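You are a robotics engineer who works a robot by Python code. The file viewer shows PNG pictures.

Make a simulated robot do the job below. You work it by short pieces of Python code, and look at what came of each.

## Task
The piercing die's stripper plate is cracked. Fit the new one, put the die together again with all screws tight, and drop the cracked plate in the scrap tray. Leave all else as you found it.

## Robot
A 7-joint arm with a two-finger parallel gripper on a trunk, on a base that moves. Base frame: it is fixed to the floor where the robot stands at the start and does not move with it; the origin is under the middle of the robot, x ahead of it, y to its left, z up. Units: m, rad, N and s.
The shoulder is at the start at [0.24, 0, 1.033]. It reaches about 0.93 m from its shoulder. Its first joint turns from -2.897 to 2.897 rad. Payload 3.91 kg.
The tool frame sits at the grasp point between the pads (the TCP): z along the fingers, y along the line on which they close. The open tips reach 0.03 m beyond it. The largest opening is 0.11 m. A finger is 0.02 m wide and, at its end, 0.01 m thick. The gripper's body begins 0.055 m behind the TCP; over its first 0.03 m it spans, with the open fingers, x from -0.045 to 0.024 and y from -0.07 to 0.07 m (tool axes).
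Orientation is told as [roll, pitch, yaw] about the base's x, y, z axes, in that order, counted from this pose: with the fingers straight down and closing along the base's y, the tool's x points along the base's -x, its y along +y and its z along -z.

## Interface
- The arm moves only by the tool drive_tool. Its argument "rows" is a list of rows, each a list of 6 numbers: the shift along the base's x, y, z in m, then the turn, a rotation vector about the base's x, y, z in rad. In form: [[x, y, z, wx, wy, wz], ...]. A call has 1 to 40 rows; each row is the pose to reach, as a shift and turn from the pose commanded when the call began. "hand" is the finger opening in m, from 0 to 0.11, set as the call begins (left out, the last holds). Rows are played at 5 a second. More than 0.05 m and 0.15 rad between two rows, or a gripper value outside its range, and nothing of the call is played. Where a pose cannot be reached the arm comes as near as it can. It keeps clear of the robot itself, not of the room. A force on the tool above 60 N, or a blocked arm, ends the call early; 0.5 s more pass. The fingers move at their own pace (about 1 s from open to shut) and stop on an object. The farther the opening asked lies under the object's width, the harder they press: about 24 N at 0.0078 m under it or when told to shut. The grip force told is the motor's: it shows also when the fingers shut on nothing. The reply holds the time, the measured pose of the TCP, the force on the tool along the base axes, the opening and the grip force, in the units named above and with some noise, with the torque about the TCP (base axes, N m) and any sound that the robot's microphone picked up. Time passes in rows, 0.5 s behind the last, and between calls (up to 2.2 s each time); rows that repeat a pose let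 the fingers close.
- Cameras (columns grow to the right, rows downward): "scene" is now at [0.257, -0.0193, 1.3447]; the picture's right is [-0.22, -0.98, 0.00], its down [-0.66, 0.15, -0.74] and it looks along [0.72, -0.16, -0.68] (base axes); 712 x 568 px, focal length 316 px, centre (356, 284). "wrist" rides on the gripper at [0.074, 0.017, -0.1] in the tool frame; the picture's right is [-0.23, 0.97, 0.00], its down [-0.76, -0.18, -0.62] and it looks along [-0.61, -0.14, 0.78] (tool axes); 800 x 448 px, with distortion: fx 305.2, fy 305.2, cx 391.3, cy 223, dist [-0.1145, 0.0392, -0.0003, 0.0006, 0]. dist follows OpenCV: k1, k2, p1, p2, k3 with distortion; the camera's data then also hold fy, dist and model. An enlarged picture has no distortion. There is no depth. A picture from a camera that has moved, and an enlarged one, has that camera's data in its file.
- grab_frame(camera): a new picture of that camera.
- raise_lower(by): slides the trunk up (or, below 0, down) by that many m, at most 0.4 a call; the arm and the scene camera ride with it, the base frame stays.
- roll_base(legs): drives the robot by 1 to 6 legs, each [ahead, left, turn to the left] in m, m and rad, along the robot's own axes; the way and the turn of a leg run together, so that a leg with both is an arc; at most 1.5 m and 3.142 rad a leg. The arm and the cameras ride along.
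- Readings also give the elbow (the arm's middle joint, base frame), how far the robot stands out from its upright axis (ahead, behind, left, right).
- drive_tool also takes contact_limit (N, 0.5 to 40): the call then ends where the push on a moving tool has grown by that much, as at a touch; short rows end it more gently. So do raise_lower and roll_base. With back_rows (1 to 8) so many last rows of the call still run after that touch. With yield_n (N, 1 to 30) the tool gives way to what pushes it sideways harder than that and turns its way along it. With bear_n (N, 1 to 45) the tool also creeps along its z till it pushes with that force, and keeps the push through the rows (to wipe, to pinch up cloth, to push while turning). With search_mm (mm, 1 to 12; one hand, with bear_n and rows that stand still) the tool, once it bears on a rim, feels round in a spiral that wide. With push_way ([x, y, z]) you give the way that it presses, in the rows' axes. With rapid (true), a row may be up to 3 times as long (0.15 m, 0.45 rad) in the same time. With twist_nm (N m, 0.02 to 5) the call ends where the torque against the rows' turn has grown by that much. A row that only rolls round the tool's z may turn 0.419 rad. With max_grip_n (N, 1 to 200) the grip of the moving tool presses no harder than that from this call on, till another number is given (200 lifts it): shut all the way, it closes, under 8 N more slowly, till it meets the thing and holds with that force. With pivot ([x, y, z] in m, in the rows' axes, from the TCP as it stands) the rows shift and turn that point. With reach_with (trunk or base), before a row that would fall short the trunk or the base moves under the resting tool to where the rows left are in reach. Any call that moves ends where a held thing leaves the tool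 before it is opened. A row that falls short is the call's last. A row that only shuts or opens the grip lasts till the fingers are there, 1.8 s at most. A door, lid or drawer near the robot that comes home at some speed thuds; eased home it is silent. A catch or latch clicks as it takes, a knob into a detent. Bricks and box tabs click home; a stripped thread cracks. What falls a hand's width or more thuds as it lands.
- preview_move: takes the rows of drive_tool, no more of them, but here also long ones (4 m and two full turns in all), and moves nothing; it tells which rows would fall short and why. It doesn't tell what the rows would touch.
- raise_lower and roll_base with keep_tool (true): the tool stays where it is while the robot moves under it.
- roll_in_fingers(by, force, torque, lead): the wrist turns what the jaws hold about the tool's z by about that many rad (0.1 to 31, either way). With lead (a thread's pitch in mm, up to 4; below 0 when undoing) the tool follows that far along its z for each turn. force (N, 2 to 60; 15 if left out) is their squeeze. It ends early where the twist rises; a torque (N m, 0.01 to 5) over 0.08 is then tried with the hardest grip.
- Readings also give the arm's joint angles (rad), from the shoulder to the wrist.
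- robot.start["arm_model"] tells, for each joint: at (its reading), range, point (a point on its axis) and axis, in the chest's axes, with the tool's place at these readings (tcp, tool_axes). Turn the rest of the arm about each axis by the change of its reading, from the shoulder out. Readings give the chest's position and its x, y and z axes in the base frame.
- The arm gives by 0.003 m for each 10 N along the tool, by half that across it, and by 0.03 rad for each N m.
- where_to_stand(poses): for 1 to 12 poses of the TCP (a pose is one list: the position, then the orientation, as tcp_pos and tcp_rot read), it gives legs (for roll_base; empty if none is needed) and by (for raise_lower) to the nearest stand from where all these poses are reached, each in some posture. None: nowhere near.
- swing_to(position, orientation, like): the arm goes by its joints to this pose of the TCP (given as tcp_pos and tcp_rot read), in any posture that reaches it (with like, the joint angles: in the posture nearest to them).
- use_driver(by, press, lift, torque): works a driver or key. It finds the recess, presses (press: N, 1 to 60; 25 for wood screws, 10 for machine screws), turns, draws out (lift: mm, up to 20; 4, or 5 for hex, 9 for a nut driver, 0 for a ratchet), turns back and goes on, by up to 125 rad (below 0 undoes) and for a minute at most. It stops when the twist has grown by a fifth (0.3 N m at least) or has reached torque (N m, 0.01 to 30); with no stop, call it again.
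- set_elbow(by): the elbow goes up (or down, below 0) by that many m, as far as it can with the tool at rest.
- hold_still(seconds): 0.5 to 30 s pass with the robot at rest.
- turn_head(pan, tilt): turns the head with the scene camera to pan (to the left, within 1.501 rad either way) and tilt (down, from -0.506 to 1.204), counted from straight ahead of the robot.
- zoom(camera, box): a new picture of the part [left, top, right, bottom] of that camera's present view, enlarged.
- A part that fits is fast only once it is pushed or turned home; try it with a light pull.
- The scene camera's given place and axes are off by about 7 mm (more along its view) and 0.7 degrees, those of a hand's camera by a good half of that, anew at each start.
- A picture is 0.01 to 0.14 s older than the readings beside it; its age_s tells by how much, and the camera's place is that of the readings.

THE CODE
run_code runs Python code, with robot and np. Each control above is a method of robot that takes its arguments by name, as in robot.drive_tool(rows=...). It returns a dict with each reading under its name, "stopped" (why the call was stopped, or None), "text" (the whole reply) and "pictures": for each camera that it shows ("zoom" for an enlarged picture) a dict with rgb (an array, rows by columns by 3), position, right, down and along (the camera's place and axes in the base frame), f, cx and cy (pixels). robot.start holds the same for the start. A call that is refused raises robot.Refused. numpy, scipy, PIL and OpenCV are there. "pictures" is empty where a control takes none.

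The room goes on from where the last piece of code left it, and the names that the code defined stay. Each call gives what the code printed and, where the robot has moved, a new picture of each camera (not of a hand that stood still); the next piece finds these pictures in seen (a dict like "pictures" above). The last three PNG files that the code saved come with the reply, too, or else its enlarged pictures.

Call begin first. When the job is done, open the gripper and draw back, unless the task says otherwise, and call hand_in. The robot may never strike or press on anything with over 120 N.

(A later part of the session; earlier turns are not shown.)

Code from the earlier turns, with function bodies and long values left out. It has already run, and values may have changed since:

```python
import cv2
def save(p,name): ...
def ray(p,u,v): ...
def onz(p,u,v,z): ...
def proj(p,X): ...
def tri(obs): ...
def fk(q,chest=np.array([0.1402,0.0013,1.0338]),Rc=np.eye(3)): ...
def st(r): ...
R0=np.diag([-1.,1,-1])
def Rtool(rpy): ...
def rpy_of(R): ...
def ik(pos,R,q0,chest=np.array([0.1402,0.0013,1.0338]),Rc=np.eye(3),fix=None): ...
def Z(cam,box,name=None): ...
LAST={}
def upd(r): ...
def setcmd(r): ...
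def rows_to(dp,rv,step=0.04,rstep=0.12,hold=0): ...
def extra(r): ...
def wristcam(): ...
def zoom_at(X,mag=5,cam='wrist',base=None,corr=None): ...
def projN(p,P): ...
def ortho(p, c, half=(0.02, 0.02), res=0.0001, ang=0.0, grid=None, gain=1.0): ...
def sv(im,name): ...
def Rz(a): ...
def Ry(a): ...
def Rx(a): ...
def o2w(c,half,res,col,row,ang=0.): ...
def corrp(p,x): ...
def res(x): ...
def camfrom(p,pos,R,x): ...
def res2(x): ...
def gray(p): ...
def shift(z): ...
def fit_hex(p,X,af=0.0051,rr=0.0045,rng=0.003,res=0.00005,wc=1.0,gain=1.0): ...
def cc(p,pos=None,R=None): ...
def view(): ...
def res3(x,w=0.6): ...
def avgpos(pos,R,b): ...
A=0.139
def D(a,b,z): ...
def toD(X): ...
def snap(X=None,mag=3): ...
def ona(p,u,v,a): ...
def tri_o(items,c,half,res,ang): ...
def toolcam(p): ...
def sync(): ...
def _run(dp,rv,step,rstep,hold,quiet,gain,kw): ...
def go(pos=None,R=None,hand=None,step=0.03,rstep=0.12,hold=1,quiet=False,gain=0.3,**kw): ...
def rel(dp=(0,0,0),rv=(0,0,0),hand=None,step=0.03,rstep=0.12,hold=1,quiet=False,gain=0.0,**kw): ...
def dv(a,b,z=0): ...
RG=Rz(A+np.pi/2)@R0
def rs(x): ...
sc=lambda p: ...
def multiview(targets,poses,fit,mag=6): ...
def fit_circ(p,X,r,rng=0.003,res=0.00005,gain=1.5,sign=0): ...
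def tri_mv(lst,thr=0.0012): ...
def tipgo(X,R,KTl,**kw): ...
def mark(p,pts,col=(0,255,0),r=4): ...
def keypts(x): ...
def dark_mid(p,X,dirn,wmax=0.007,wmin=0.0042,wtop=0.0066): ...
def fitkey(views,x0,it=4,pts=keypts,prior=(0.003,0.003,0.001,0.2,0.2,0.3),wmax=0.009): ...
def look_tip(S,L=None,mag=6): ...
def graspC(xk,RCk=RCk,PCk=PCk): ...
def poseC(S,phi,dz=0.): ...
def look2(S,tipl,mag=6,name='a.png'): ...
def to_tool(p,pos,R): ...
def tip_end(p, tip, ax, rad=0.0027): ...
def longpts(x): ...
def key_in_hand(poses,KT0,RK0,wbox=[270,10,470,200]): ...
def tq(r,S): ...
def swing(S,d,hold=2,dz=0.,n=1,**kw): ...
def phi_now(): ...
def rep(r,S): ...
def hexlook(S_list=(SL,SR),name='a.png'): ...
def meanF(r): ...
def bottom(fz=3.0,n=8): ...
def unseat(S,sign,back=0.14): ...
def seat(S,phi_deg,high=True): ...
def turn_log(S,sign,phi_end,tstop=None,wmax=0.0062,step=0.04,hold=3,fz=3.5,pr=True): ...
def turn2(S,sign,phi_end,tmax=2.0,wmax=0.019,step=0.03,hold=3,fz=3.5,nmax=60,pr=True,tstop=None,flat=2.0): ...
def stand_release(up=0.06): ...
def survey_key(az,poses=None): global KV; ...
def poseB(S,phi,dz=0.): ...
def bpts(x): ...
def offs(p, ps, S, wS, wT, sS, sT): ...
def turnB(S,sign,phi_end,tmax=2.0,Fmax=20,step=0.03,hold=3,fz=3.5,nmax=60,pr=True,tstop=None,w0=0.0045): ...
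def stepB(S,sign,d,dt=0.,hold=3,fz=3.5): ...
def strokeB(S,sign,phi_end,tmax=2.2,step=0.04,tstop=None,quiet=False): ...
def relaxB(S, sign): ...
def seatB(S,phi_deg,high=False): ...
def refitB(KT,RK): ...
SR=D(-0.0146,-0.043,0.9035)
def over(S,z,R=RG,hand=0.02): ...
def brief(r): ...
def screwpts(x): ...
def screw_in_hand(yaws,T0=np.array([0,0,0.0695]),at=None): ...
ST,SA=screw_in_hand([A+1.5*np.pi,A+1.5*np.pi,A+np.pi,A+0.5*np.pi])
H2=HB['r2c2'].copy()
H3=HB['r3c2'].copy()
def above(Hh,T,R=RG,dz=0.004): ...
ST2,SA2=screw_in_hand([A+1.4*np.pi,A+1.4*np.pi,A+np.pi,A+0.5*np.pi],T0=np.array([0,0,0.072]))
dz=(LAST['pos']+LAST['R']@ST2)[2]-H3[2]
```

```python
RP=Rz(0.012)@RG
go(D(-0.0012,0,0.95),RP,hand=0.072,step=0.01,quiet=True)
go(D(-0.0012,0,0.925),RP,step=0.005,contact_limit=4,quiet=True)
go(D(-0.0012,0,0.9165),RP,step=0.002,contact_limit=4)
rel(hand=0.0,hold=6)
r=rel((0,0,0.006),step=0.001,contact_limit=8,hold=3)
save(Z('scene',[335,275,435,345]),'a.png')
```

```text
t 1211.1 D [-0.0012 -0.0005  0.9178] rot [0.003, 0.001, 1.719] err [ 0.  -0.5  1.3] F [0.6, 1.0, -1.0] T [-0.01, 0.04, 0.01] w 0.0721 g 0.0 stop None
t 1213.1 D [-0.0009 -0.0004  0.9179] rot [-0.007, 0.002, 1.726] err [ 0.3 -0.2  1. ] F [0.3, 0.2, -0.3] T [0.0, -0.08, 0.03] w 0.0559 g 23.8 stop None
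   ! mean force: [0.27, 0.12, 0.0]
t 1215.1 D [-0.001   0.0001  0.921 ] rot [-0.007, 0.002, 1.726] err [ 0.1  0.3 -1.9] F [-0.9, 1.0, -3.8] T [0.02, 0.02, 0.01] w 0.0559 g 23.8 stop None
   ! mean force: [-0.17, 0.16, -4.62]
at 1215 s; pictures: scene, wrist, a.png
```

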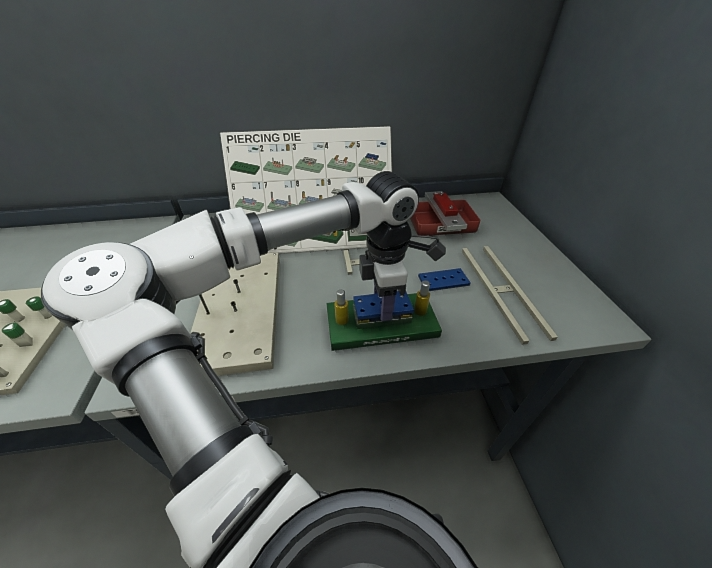

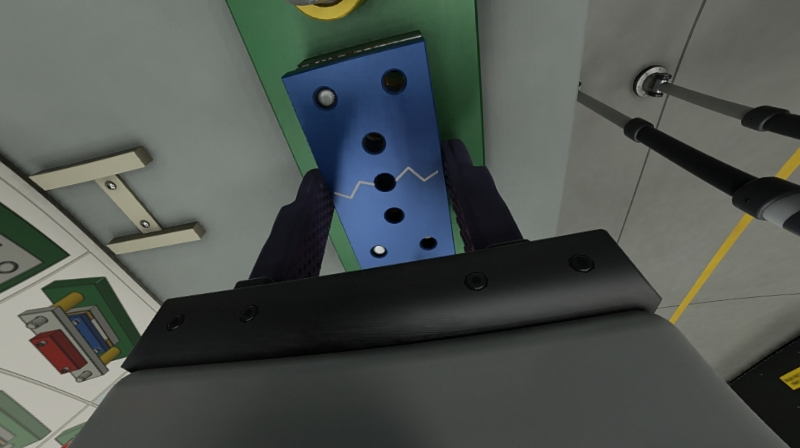

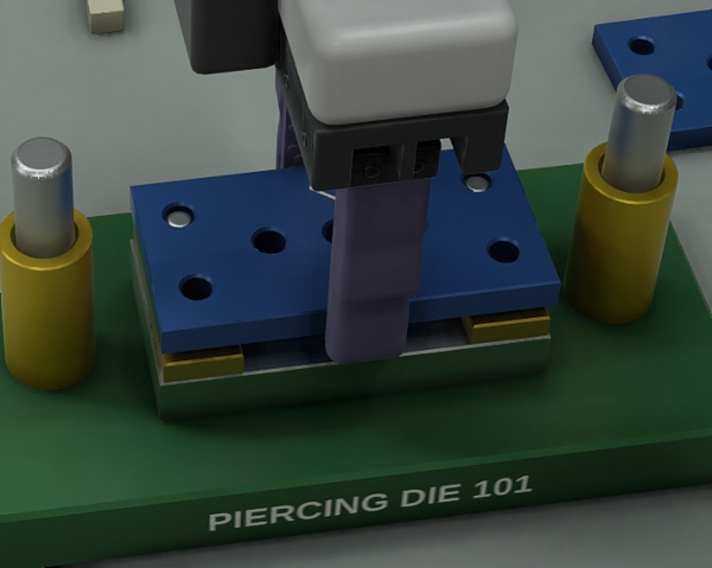

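```python
r=rel((0,0,0.014),step=0.001,contact_limit=5)
save(Z('scene',[335,275,435,345]),'a.png')
if not r['stopped']:
    rel((0,0,0.075),step=0.012,quiet=True)
    go(D(-0.015,-0.30,1.0),RG,step=0.025,quiet=True)
    go(D(-0.015,-0.30,0.90),RG,step=0.015,quiet=True)
    save(snap(D(-0.015,-0.3,0.85),1.6),'b.png')
    go(D(-0.015,-0.30,0.874),RG,step=0.0015,contact_limit=3)
    save(Z('scene',[470,270,590,365]),'c.png')
```

```text
t 1218.4 D [ 0.0001 -0.0003  0.9375] rot [-0.006, 0.0, 1.724] err [1.3 0.1 0.6] F [0.3, 0.1, -4.2] T [0.0, -0.01, -0.01] w 0.0559 g 24.1 stop None
t 1229.0 D [-0.0154 -0.3011  0.8818] rot [-0.006, -0.002, 1.71] err [-0.3 -1.2  7.8] F [0.2, -0.3, -4.3] T [0.02, 0.03, 0.02] w 0.0559 g 24.3 stop stopped in row 16: the force on the tool changed by as much as was asked; the commanded pose now lies on the row's line, as far along as the tool got
   ! stopped in row 16: the force on the tool changed by as much as was asked; the commanded pose now lies on the row's line, as far along as the tool got
at 1229 s; pictures: scene, wrist, a.png, b.png, c.png
```

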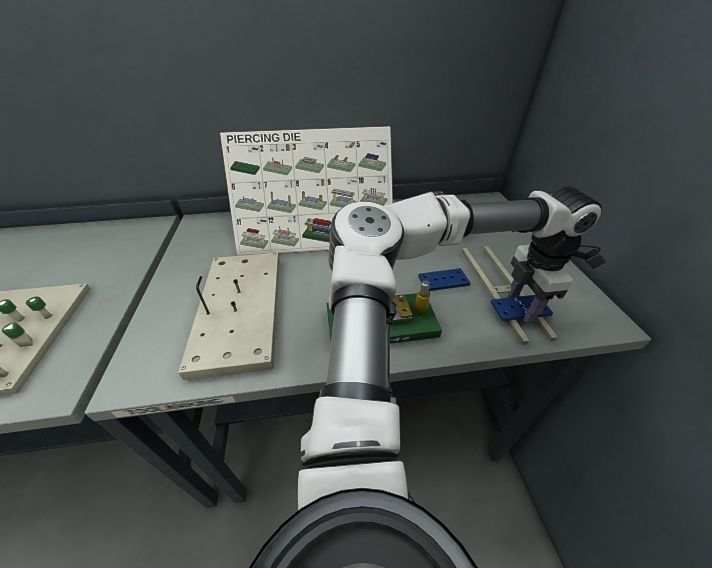

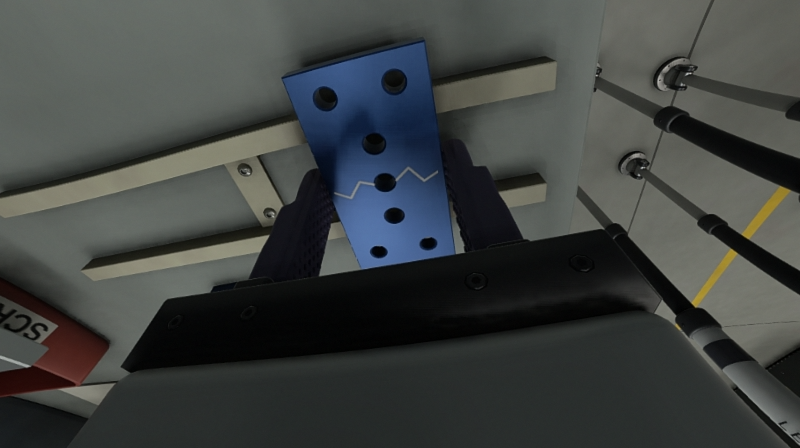

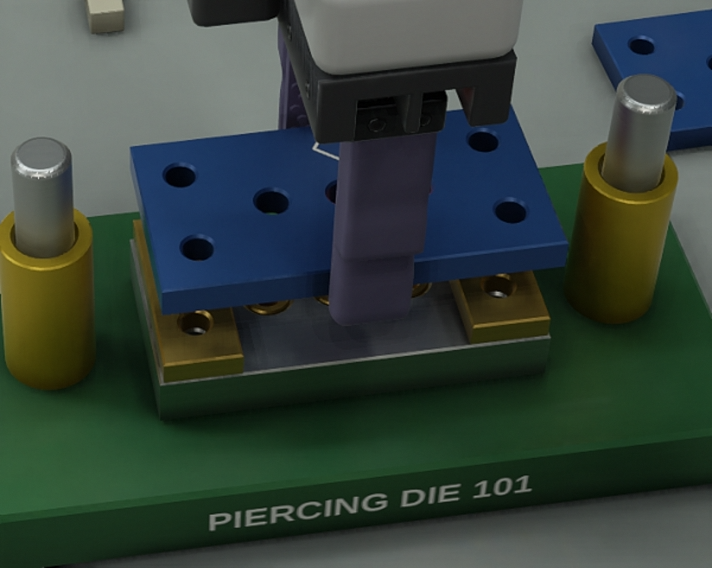

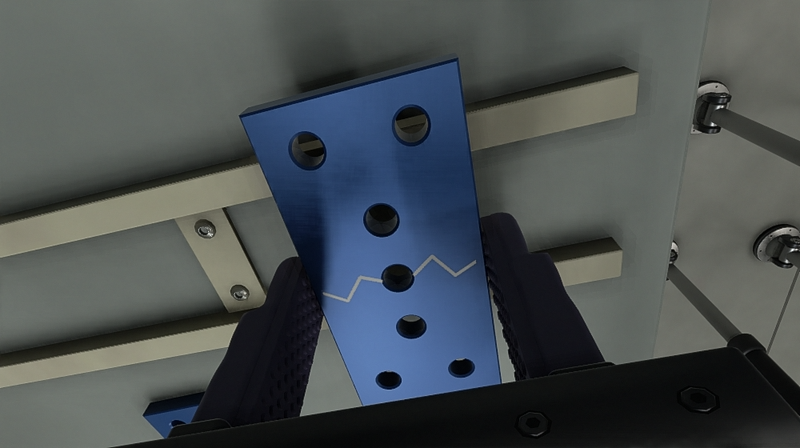

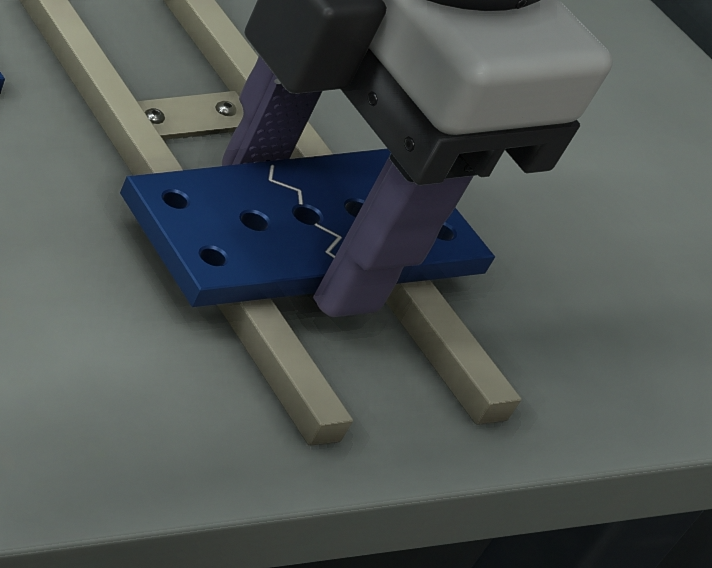

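```python
for i in range(3):
    r=rel((0,0,-0.0008),hold=3,quiet=True)
    if meanF(r)[2]>-1.5: break
print(meanF(r));CRK={'pos':LAST['pos'].copy()}
rel(hand=0.075,hold=4,quiet=True);rel((0,0,0.11),step=0.015,quiet=True)
go(D(0,0.01,1.0),RG,hand=0.09,quiet=True)
T={'dL':D(0.013,0.0435,0.8998),'dR':D(0.0136,-0.043,0.8998),'spL':D(-0.0155,0.043,0.888),'spR':D(-0.0147,-0.043,0.888),'pL':D(-0.001,0.0825,0.944),'pR':D(0,-0.0825,0.944)}
poses=[(D(0,0.01,0.99),RG),(D(-0.02,0,0.99),Rz(3.3)@R0),(D(0,0.01,0.99),Rz(4.5)@R0),(D(0.0,0,1.0),Rz(2.5)@R0),(D(0,0,1.02),Rz(0.14)@R0),(D(0.0,0,1.03),Rz(1.0)@R0)]
mv=multiview(T,poses,lambda p,X,k: fit_circ(p,X,0.0024,sign=-1,gain=1) if k[0]=='d' else fit_circ(p,X,0.0049) if k[0]=='s' else fit_circ(p,X,0.006,sign=-1,gain=1))
DM={}
for k in T:
    X,e=tri_mv(mv[k]);DM[k]=X;print(k,toD(X),e)
go(D(-0.012,0.075-0.043,0.99),RG,quiet=True);o1=snap(D(-0.012,-0.043,0.885),4)
go(D(-0.03,0.043-0.075,0.99),Rz(A+1.5*np.pi)@R0,quiet=True);o2=snap(D(-0.012,0.043,0.885),4)
sv(np.hstack([ortho(o2,D(0,0.043,0.888),(0.035,0.02),0.0001,A,grid=0.005,gain=1.8),ortho(o1,D(0,-0.043,0.888),(0.035,0.02),0.0001,A,grid=0.005,gain=1.8)]),'b.png')
```

```text
[-0.53  0.2  -0.49]
dL [0.0127 0.0432 0.9006] [0.0001, 0.0008, 0.0001, 0.001, 0.0007, 0.0005]
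dR [ 0.0136 -0.0429  0.9003] [0.0003, 0.0006, 0.0006, 0.001, 0.0006, 0.0006]
spL [-0.0156  0.0428  0.889 ] [0.0001, 0.0005, 0.0005, 0.0011, 0.0006, 0.0006]
spR [-0.0142 -0.0431  0.8889] [0.0003, 0.0005, 0.0006, 0.0011, 0.0006, 0.0006]
pL [-0.0012  0.0821  0.9443] [0.0005, 0.0008, 0.0005, 0.0011, 0.0004, 0.0007]
pR [ 0.0001 -0.0829  0.9428] [0.0006, 0.0007, 0.0007, 0.0007]
at 1265 s; pictures: scene, wrist, a.png, b.png
```

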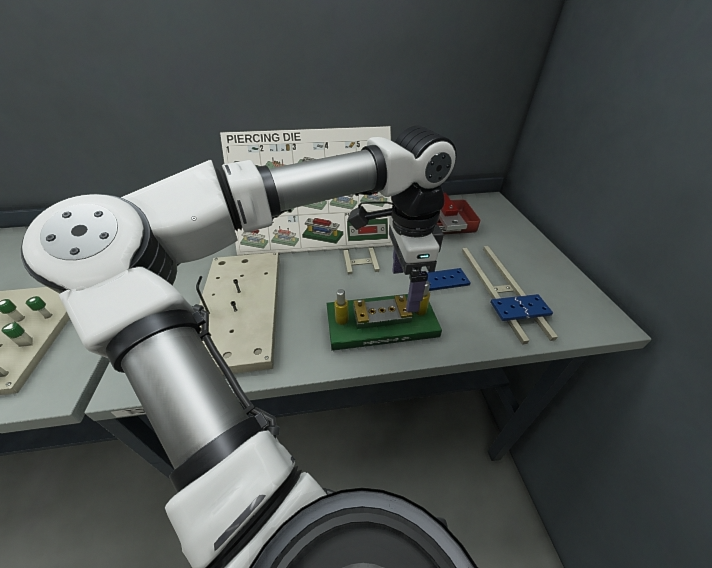

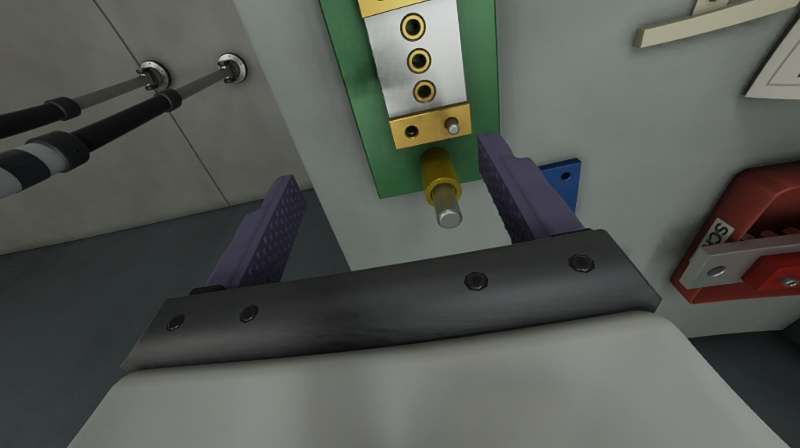

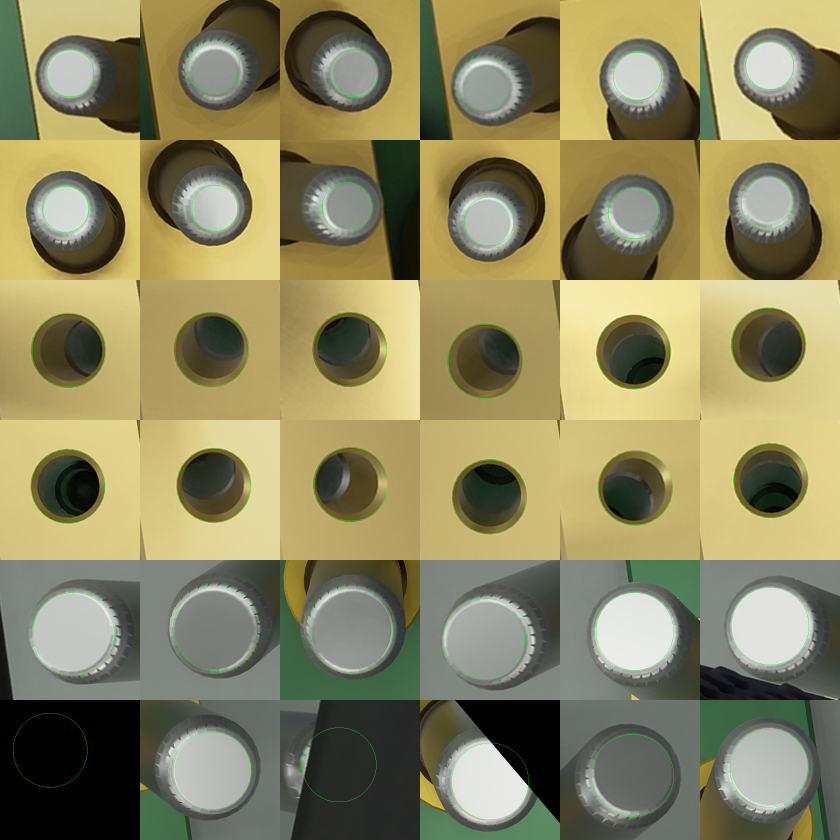

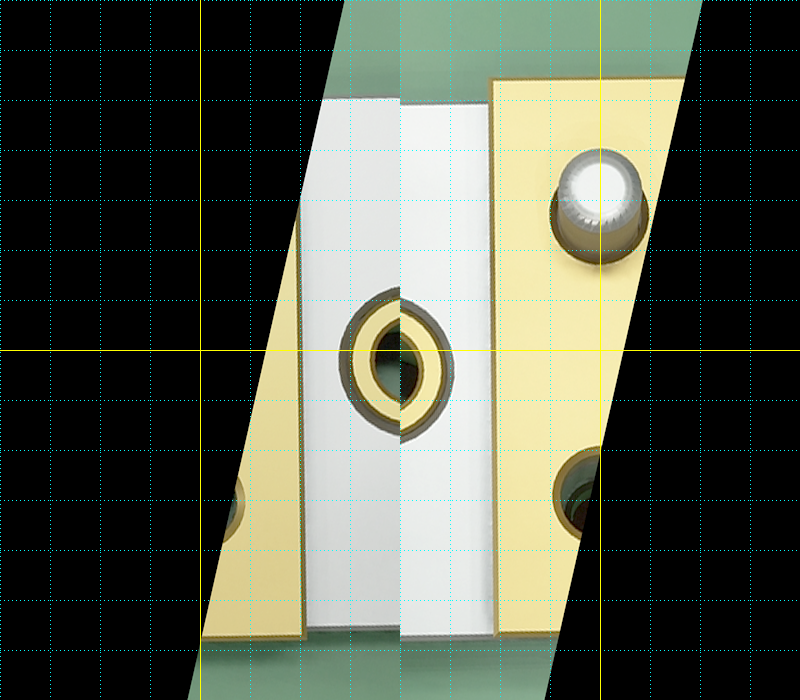

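```python
import inspect
print(LAST['pos'],toD(LAST['pos']))
s=robot.grab_frame(camera='scene')['pictures']['scene'];save(s,'a.png')
w=robot.grab_frame(camera='wrist')['pictures']['wrist'];save(w,'b.png')
print(LAST['r']['text'])
```

```text
[ 0.6654 -0.084   0.9887] [-0.028  -0.0314  0.9887]
time_s: 1265.4
tcp_pos: [0.6654, -0.084, 0.9887]
tcp_rot: [-0.001, 0.0, -1.428]
contact_force: [0.4, -0.2, 0.5]
torque: [-0.01, 0.0, 0.01]
width: 0.0902
grip_force: 0.0
joint angles: [-0.866, 1.962, 1.381, 1.96, 1.138, 1.588, -2.85]
elbow: [0.4843, 0.2255, 1.1737]
joints allow a turn about the tool's z of: [5.934, -0.175]
trunk travel left (down, up): [-0.546, 0.136]
robot x, y, heading: [0.0045, -0.0001, 0.001]
stands out: [0.722, 0.34, 0.34, 0.34]
chest position: [0.1434, -0.0004, 1.0299]
chest axes: [[1.0, -0.002, 0.0], [0.002, 1.0, 0.0], [0.0, 0.0, 1.0]]
head pan, tilt: [0.0, 0.75]
at 1265 s; pictures: a.png, b.png
```

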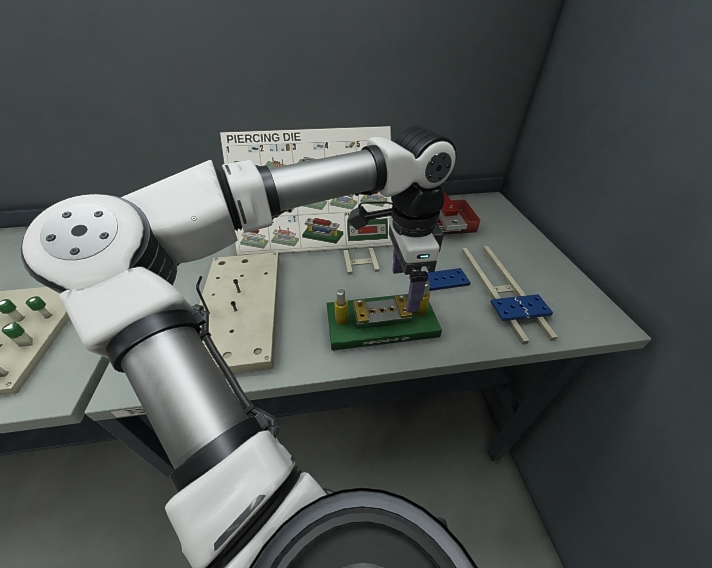

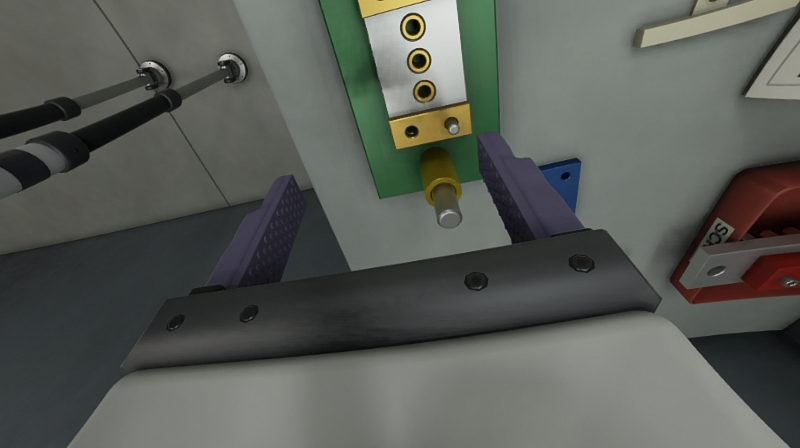

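```python
go(D(0.0,-0.06,1.03),Rz(A+1.25*np.pi)@R0,quiet=True)
go(D(0.04,-0.10,1.03),Rz(A+np.pi)@R0,quiet=True)
go(D(0.08,-0.14,1.02),Rz(A+0.75*np.pi)@R0,quiet=True)
r=go(D(0.108,-0.175,0.99),RG)
print(LAST['q'])
NP=D(0.108,-0.175,0.850)
p=snap(NP,2.5);save(p,'a.png')
sv(ortho(p,NP,(0.045,0.07),0.00015,ang=A,grid=0.01,gain=1.4),'b.png')
```

```text
t 1273.0 D [ 0.108  -0.1749  0.9887] rot [0.001, 0.004, 1.707] err [-0.1  0.1 -1.3] F [0.5, 0.7, -1.0] T [0.03, 0.01, -0.01] w 0.0902 g 0.0 stop None
[-0.272  1.784  1.419  1.197  1.422  1.785  0.475]
at 1273 s; pictures: scene, wrist, a.png, b.png
```

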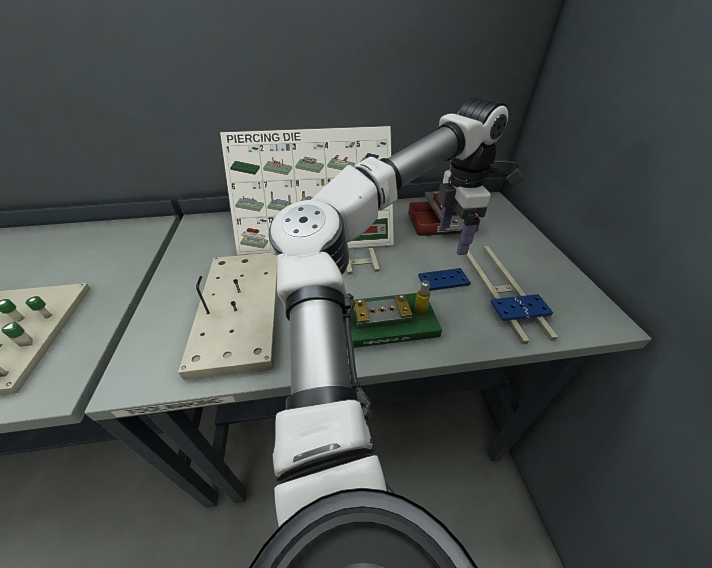

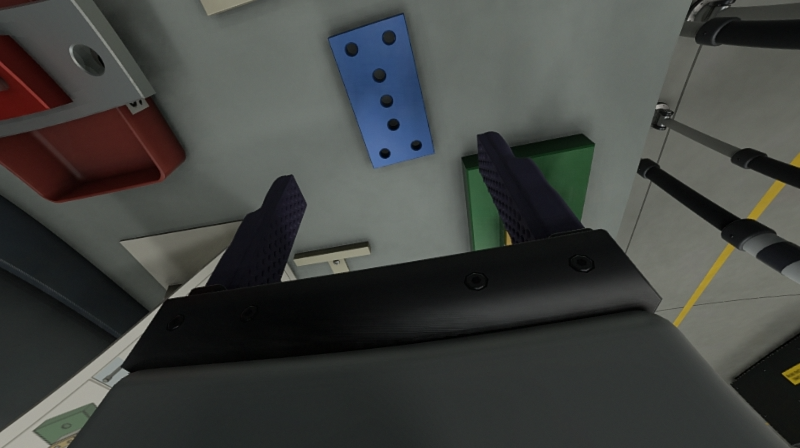

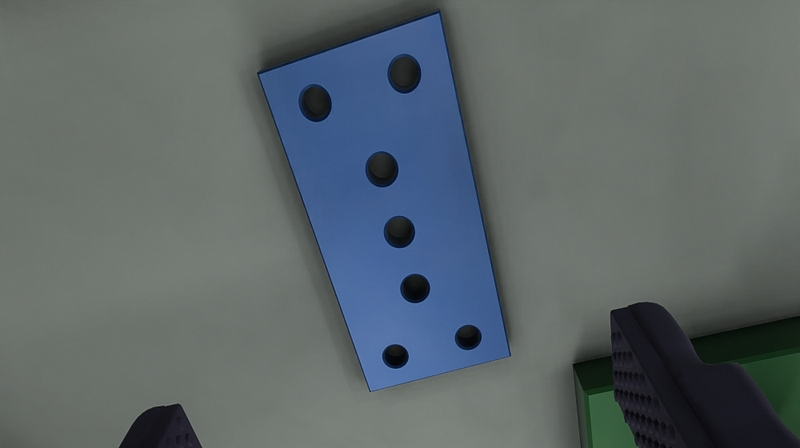

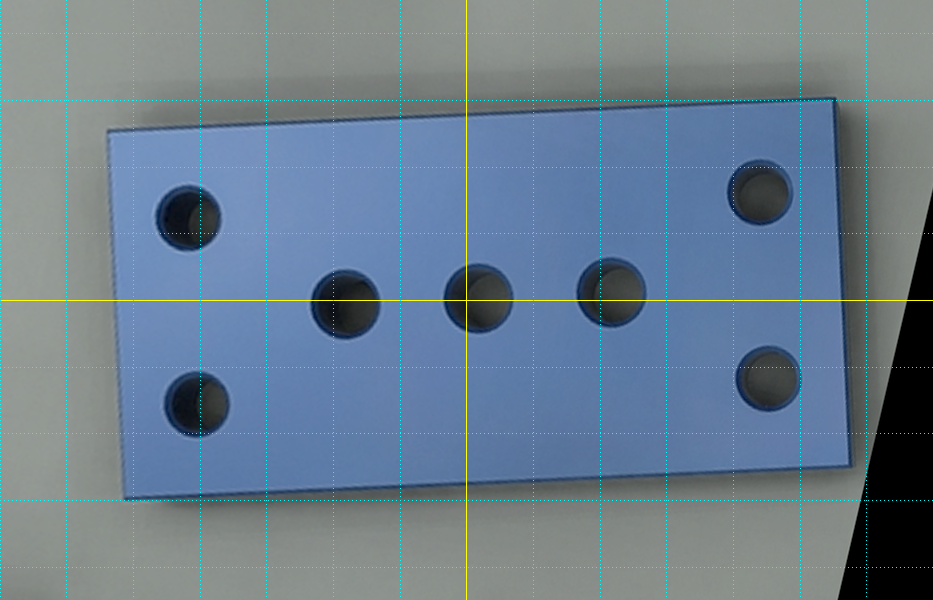

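```python
NC=D(0.1083,-0.1767,0.850);ny=A+np.radians(2.5)
T={}
for k,(a,b) in dict(bl=(0.014,0.043),br=(0.014,-0.043),fl=(-0.014,0.043),fr=(-0.014,-0.043)).items():
    T[k]=NC+Rz(ny)@np.array([a,b,0])
poses=[(D(0.108,-0.175,0.96),Rz(ny+np.pi/2)@R0),(D(0.108,-0.15,0.95),Rz(ny+np.pi/2)@R0),(D(0.108,-0.175,0.98),Rz(ny+np.pi/2-0.7)@R0),(D(0.108,-0.175,0.98),Rz(ny+np.pi/2+0.7)@R0),(D(0.108,-0.177,0.94),Rz(ny+np.pi/2)@R0)]
mv=multiview(T,poses,lambda p,X,k:fit_circ(p,X,0.0049),mag=5)
NH={}
for k in T:
    X,e=tri_mv(mv[k]);NH[k]=X;print(k,toD(X),e,[np.round(toD(rr[0])[:2],4).tolist() for p,rr in mv[k]])
c=np.mean(list(NH.values()),0);d=(NH['bl']+NH['fl']-NH['br']-NH['fr'])/2
print(toD(c),np.linalg.norm(d),np.arctan2(d[1],d[0])-np.pi/2-A)
```

```text
bl [ 0.1205 -0.132   0.8486] [0.0006, 0.0008, 0.0006, 0.0008, 0.0005] [[0.1201, -0.1334], [0.1208, -0.1319], [0.12, -0.1319], [0.12, -0.1331], [0.1207, -0.1332]]
br [ 0.1245 -0.2184  0.8482] [0.0006, 0.0009, 0.0005, 0.0007, 0.0005] [[0.1239, -0.2192], [0.1246, -0.2176], [0.124, -0.2179], [0.124, -0.219], [0.1245, -0.2191]]
fl [ 0.0923 -0.1332  0.8485] [0.0005, 0.0009, 0.0005, 0.0008, 0.0005] [[0.0922, -0.1346], [0.0929, -0.1331], [0.092, -0.1332], [0.092, -0.1344], [0.0927, -0.1345]]
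fr [ 0.0963 -0.2197  0.8479] [0.0006, 0.001, 0.0005, 0.0008, 0.0004] [[0.096, -0.2205], [0.0967, -0.2188], [0.096, -0.2192], [0.0961, -0.2204], [0.0965, -0.2203]]
[ 0.1084 -0.1758  0.8483] 0.08652352885812292 0.04593810194280867
at 1283 s; pictures: scene, wrist, a.png
```

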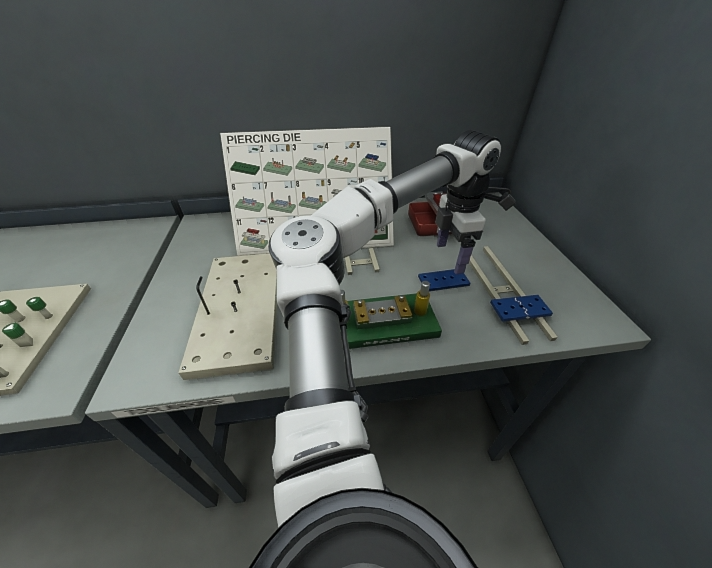

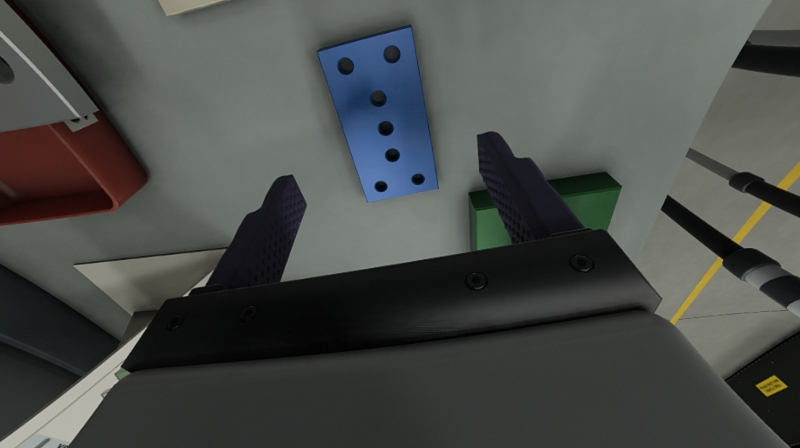

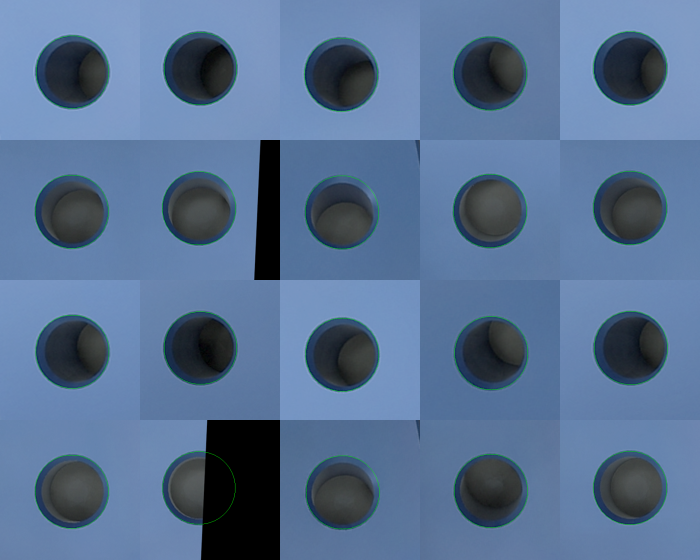

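```python
NC=D(0.1084,-0.1763,0.850);ny=A+0.046;RN=Rz(ny+np.pi/2)@R0
go([NC[0],NC[1],0.91],RN,hand=0.075,step=0.01,quiet=True)
go([NC[0],NC[1],0.878],RN,step=0.005,contact_limit=4)
go([NC[0],NC[1],0.868],RN,step=0.001,contact_limit=3,gain=0)
brief(LAST['r'])
```

```text
t 1286.2 D [ 0.1076 -0.1768  0.8782] rot [0.002, -0.001, 1.753] err [-0.7 -0.6  0.2] F [0.3, 1.0, 0.4] T [0.03, 0.05, 0.0] w 0.0748 g 0.1 stop None
t 1289.2 D [ 0.1095 -0.176   0.8703] rot [0.0, -0.001, 1.753] err [1.1 0.4 2.3] F [-0.4, -0.7, 0.3] T [0.03, -0.05, 0.0] w 0.0748 g 0.1 stop stopped in row 12: the force on the tool changed by as much as was asked; the commanded pose now lies on the row's line, as far along as the tool got
   ! stopped in row 12: the force on the tool changed by as much as was asked; the commanded pose now lies on the row's line, as far along as the tool got
["stopped in row 12: the force on the tool changed by as much as was asked; the commanded pose now lies on the row's line, as far along as the tool got"] [ 0.1095 -0.176   0.8703] [0.0, -0.001, 1.753] 0.0748 0.1 [-0.4, -0.7, 0.3] [0.03, -0.05, 0.0] 1289.2
at 1289 s; pictures: scene, wrist
```

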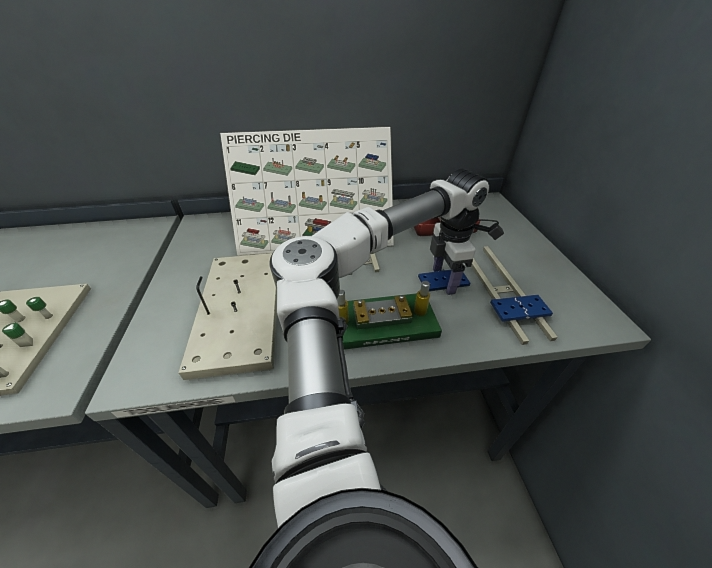

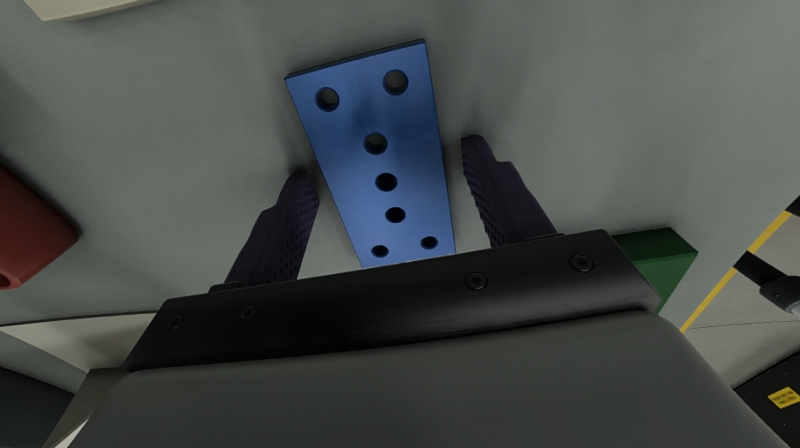

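```python
go([NC[0],NC[1],0.8712],RN,step=0.001,hold=2,gain=0.3)
rel(hand=0.06,hold=3,quiet=True)
rel(hand=0.0,hold=6,max_grip_n=200)
rel((0,0,0.01),step=0.003,hold=3)
print(meanF(LAST['r']))
rel((0,0,0.09),step=0.015,hold=3)
print(meanF(LAST['r']))
def plate_in_hand(Tz=0.0212,name='b.png'):
    out={};vis=[]
    b=wristcam();bt=toolcam(b)
    for k,(x,y) in dict(a=(0.043,0.014),b=(0.043,-0.014),c=(-0.043,0.014),d=(-0.043,-0.014),m=(0,0),m1=(0.02,0),m2=(-0.02,0)).items():
        X=np.array([x,y,Tz]);p=toolcam(zoom_at(X,5,base=b,corr=toolcam))
        rr=fit_circ(p,X,0.0049 if len(k)==1 and k!='m' else 0.0053);out[k]=rr[0];vis.append(cv2.resize(rr[-1],(200,200)));print(k,(rr[0]*1000).round(2),round(rr[1]*1000,2))
    sv(np.hstack(vis),name);return out
PH=plate_in_hand()
```

```text
t 1290.0 D [ 0.1082 -0.1768  0.8715] rot [0.002, -0.001, 1.753] err [-0.1 -0.6  0.3] F [-0.2, 0.4, 0.1] T [-0.03, -0.01, -0.03] w 0.0748 g 0.2 stop None
   ! mean force: [0.11, 0.12, -0.31]
t 1293.4 D [ 0.1083 -0.1769  0.8716] rot [-0.001, 0.001, 1.755] err [ 0.  -0.4  0.3] F [0.5, -0.1, 0.4] T [-0.17, 0.09, 0.01] w 0.0559 g 23.6 stop None
   ! mean force: [0.04, 0.13, 0.11]
t 1294.9 D [ 0.1092 -0.1761  0.8814] rot [0.001, 0.0, 1.753] err [0.8 0.5 0.1] F [0.2, 0.1, -4.4] T [-0.01, -0.01, -0.02] w 0.0559 g 23.9 stop None
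   ! mean force: [-0.08, -0.17, -4.58]
[-0.08 -0.17 -4.58]
t 1296.8 D [ 0.1081 -0.1771  0.9705] rot [0.001, 0.0, 1.753] err [-0.1 -0.7 -0.8] F [0.6, -0.2, -4.5] T [0.0, -0.01, -0.01] w 0.0559 g 24.1 stop None
   ! mean force: [0.12, 0.11, -4.17]
[ 0.12  0.11 -4.17]
a [42.98 14.02 21.2 ] 5.0
b [ 42.92 -13.92  21.2 ] 5.0
c [-42.98  14.18  21.2 ] 4.95
d [-43.08 -13.82  21.2 ] 5.0
m [ 0.    0.12 21.2 ] 5.3
m1 [19.98  0.1  21.2 ] 5.3
m2 [-20.     0.15  21.2 ] 5.3
at 1297 s; pictures: scene, wrist, b.png
```

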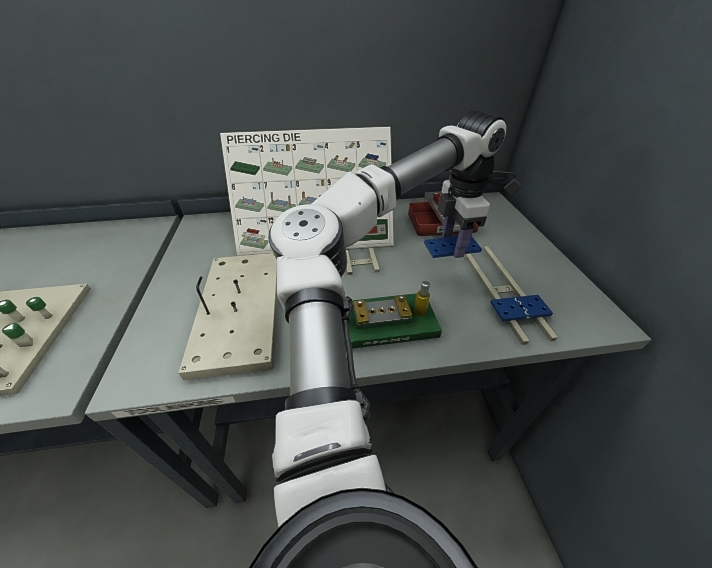

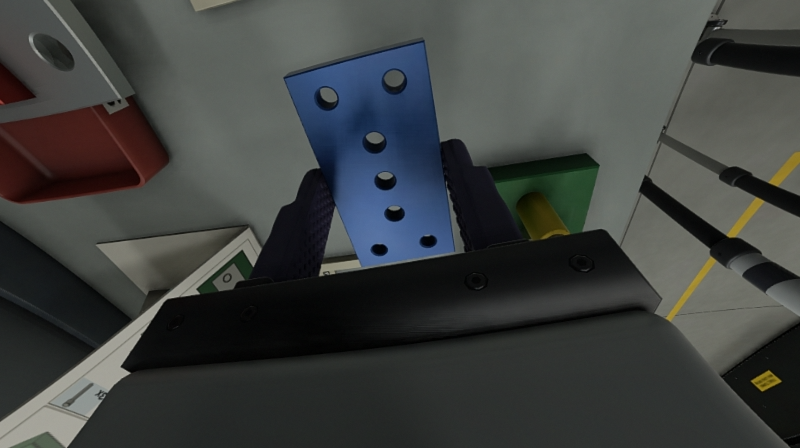

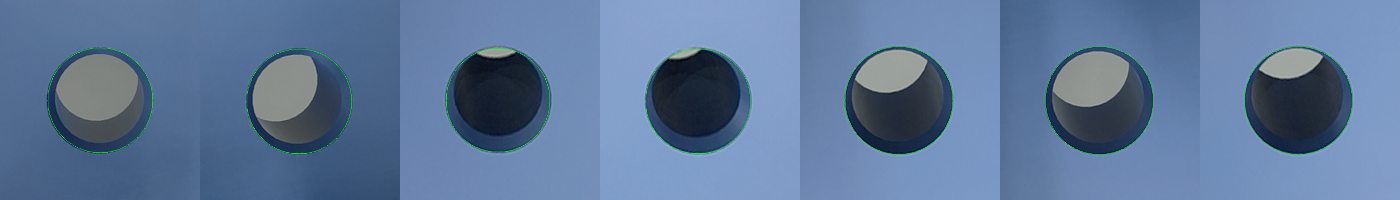

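```python
RP=Rz(A+0.009+np.pi/2)@R0
go(D(0.108,-0.177,1.0),RP,quiet=True)
go(D(-0.0008,0.0,1.0),RP,step=0.02,quiet=True)
go(D(-0.0008,0.0,0.95),RP,step=0.01,contact_limit=4)
go(D(-0.0008,0.0,0.9345),RP,step=0.003,contact_limit=3,hold=2)
p=snap(D(0.0,-0.043,0.905),4);
s=robot.grab_frame(camera='scene')['pictures']['scene']
ps=sc(zoom_at(D(0,0,0.9),6,cam='scene',base=s,corr=sc))
sv((255*(np.asarray(p['rgb'])/255.)**(1/1.6)).astype(np.uint8),'a.png');sv((255*(np.asarray(ps['rgb'])/255.)**(1/1.4)).astype(np.uint8),'b.png')
print(DM)
```

```text
t 1302.7 D [-0.0005 -0.0009  0.9488] rot [0.001, 0.0, 1.721] err [ 0.4 -0.8 -1.2] F [0.8, 0.2, -5.2] T [-0.01, 0.03, 0.0] w 0.0559 g 23.8 stop None
t 1304.5 D [-0.0008  0.0013  0.9337] rot [0.001, 0.0, 1.721] err [-0.2  1.3 -0.8] F [0.1, -0.3, -3.1] T [0.0, 0.04, 0.01] w 0.0559 g 23.6 stop None
   ! mean force: [0.07, -0.15, -4.72]
{'dL': array([ 0.6953, -0.0045,  0.9006]), 'dR': array([ 0.7081, -0.0897,  0.9003]), 'spL': array([ 0.6674, -0.0088,  0.889 ]), 'spR': array([ 0.6806, -0.0937,  0.8889]), 'pL': array([0.6762, 0.0321, 0.9443]), 'pR': array([ 0.7003, -0.1312,  0.9428])}
at 1305 s; pictures: scene, wrist, a.png, b.png
```

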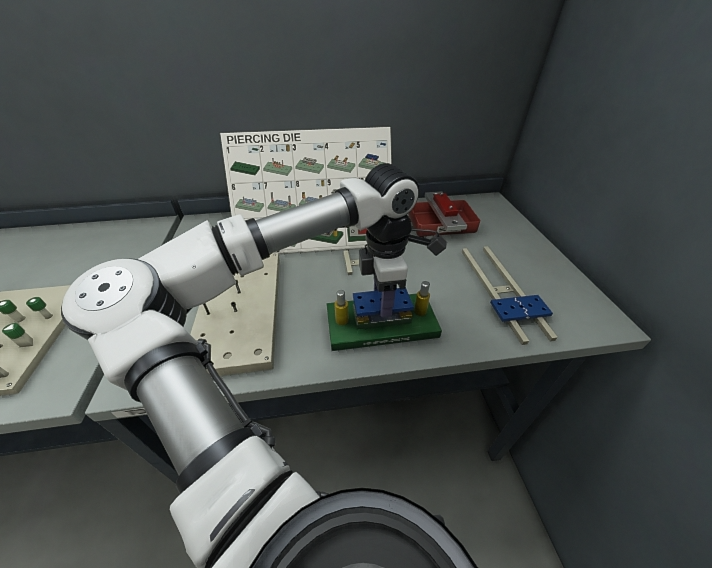

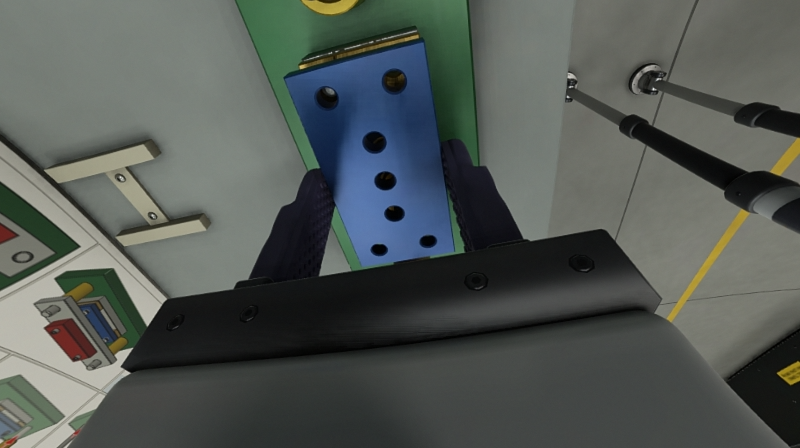

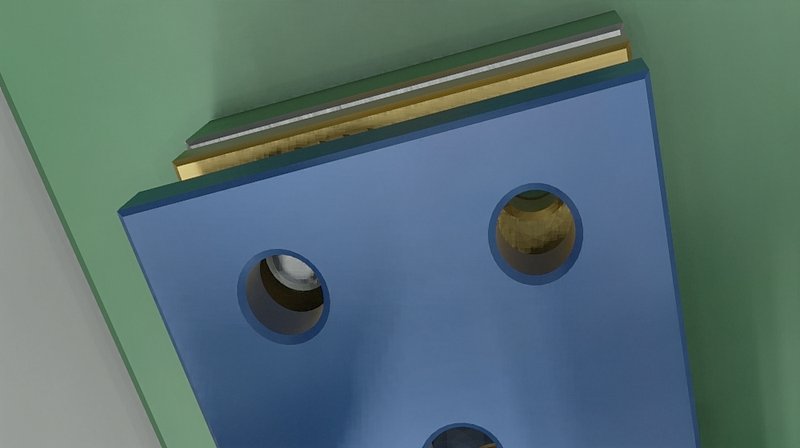

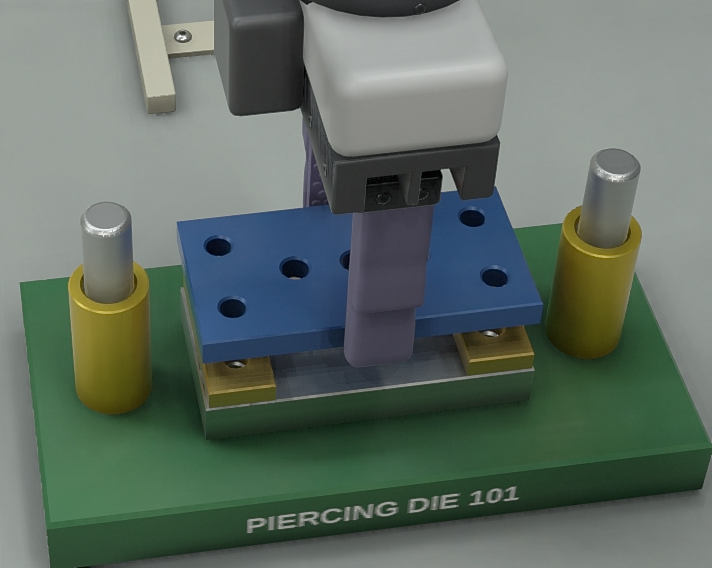

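```python
b=wristcam()
zt=np.mean([robot.hold_still(seconds=0.5)['tcp_pos'] for i in range(3)],0);print(toD(zt))
X=np.array([0.043,-0.014,zt[2]-0.9004]);p=toolcam(zoom_at(X,6,base=b,corr=toolcam))
sv(ortho(p,X,(0.008,0.008),0.00003,grid=0.002,gain=1.6),'a.png')
```

```text
[-0.0008  0.0013  0.9338]
at 1306 s; pictures: scene, wrist, a.png
```

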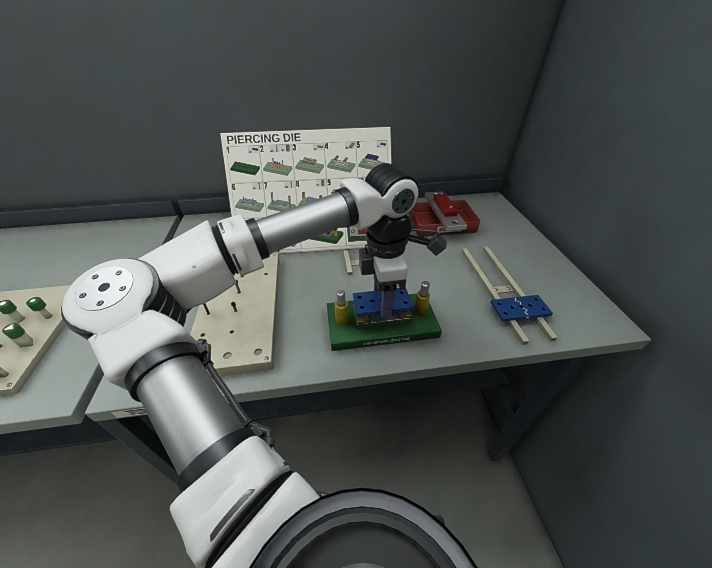

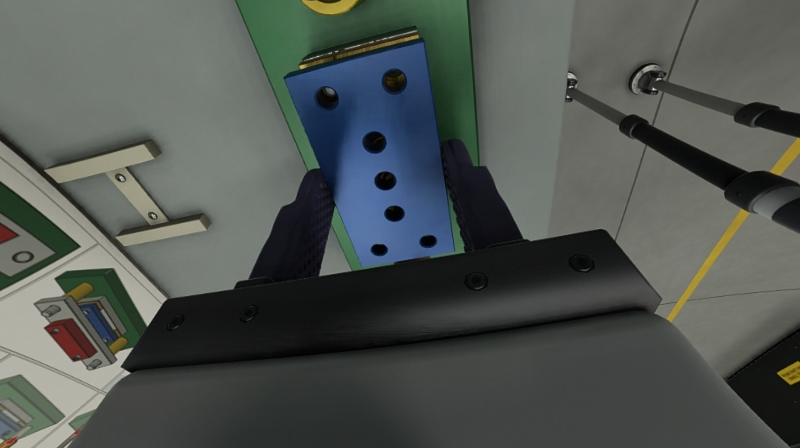

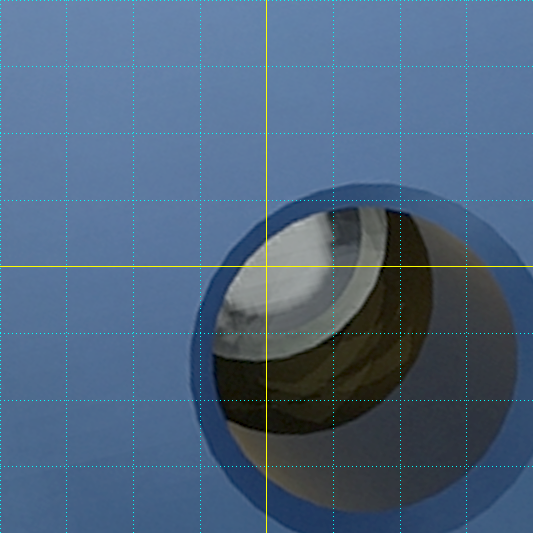

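```python
rel(dv(0,-0.0011,0),hold=2)
for i in range(6):
    r=rel((0,0,-0.003),step=0.001,contact_limit=3.5)
    if r['stopped'] : break
upd(robot.hold_still(seconds=0.5));brief(LAST['r'])
```

```text
t 1306.7 D [-0.0005 -0.0005  0.9354] rot [0.001, 0.0, 1.721] err [0.2 0.3 1.1] F [0.4, 0.3, -4.1] T [-0.02, 0.04, -0.01] w 0.0559 g 23.7 stop None
   ! mean force: [-0.14, 0.18, -4.58]
t 1307.7 D [-0.0008  0.0004  0.9315] rot [0.001, 0.0, 1.721] err [-0.2  1.1  0.2] F [0.4, -0.2, -3.5] T [-0.02, -0.03, 0.02] w 0.0559 g 24.4 stop None
t 1308.8 D [ 0.0003 -0.0013  0.928 ] rot [0.001, 0.0, 1.721] err [ 1.1 -0.4 -0.3] F [-0.6, 0.3, -4.2] T [0.01, 0.02, 0.03] w 0.0559 g 24.1 stop None
t 1309.7 D [-0.0011 -0.002   0.9251] rot [0.001, 0.0, 1.721] err [-0.2 -1.3 -0.2] F [0.7, 0.6, -4.0] T [0.0, -0.01, -0.01] w 0.0559 g 23.8 stop None
t 1310.7 D [0.0004 0.0002 0.9231] rot [0.001, 0.0, 1.721] err [1.  1.1 0.8] F [-0.3, -0.2, -5.8] T [-0.02, 0.03, -0.01] w 0.0559 g 24.1 stop None
t 1311.7 D [-0.0005 -0.0012  0.9199] rot [0.0, -0.001, 1.72] err [ 0.3 -0.4  0.6] F [-0.1, 0.6, -2.8] T [-0.09, -0.04, -0.05] w 0.0559 g 24.0 stop None
t 1312.8 D [-0.0004 -0.0013  0.9199] rot [0.0, -0.001, 1.72] err [ 0.4 -0.5  3.6] F [0.6, 0.0, -2.9] T [-0.08, -0.07, 0.02] w 0.0559 g 24.2 stop stopped in row 3: the force on the tool changed by as much as was asked; the commanded pose now lies on the row's line, as far along as the tool got
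   ! stopped in row 3: the force on the tool changed by as much as was asked; the commanded pose now lies on the row's line, as far along as the tool got
['mean force: [0.18, 0.29, -2.86]'] [-0.0004 -0.0012  0.9199] [0.0, -0.001, 1.72] 0.0559 24.1 [1.1, 0.6, -2.2] [-0.08, 0.0, 0.0] 1313.3
at 1313 s; pictures: scene, wrist
```

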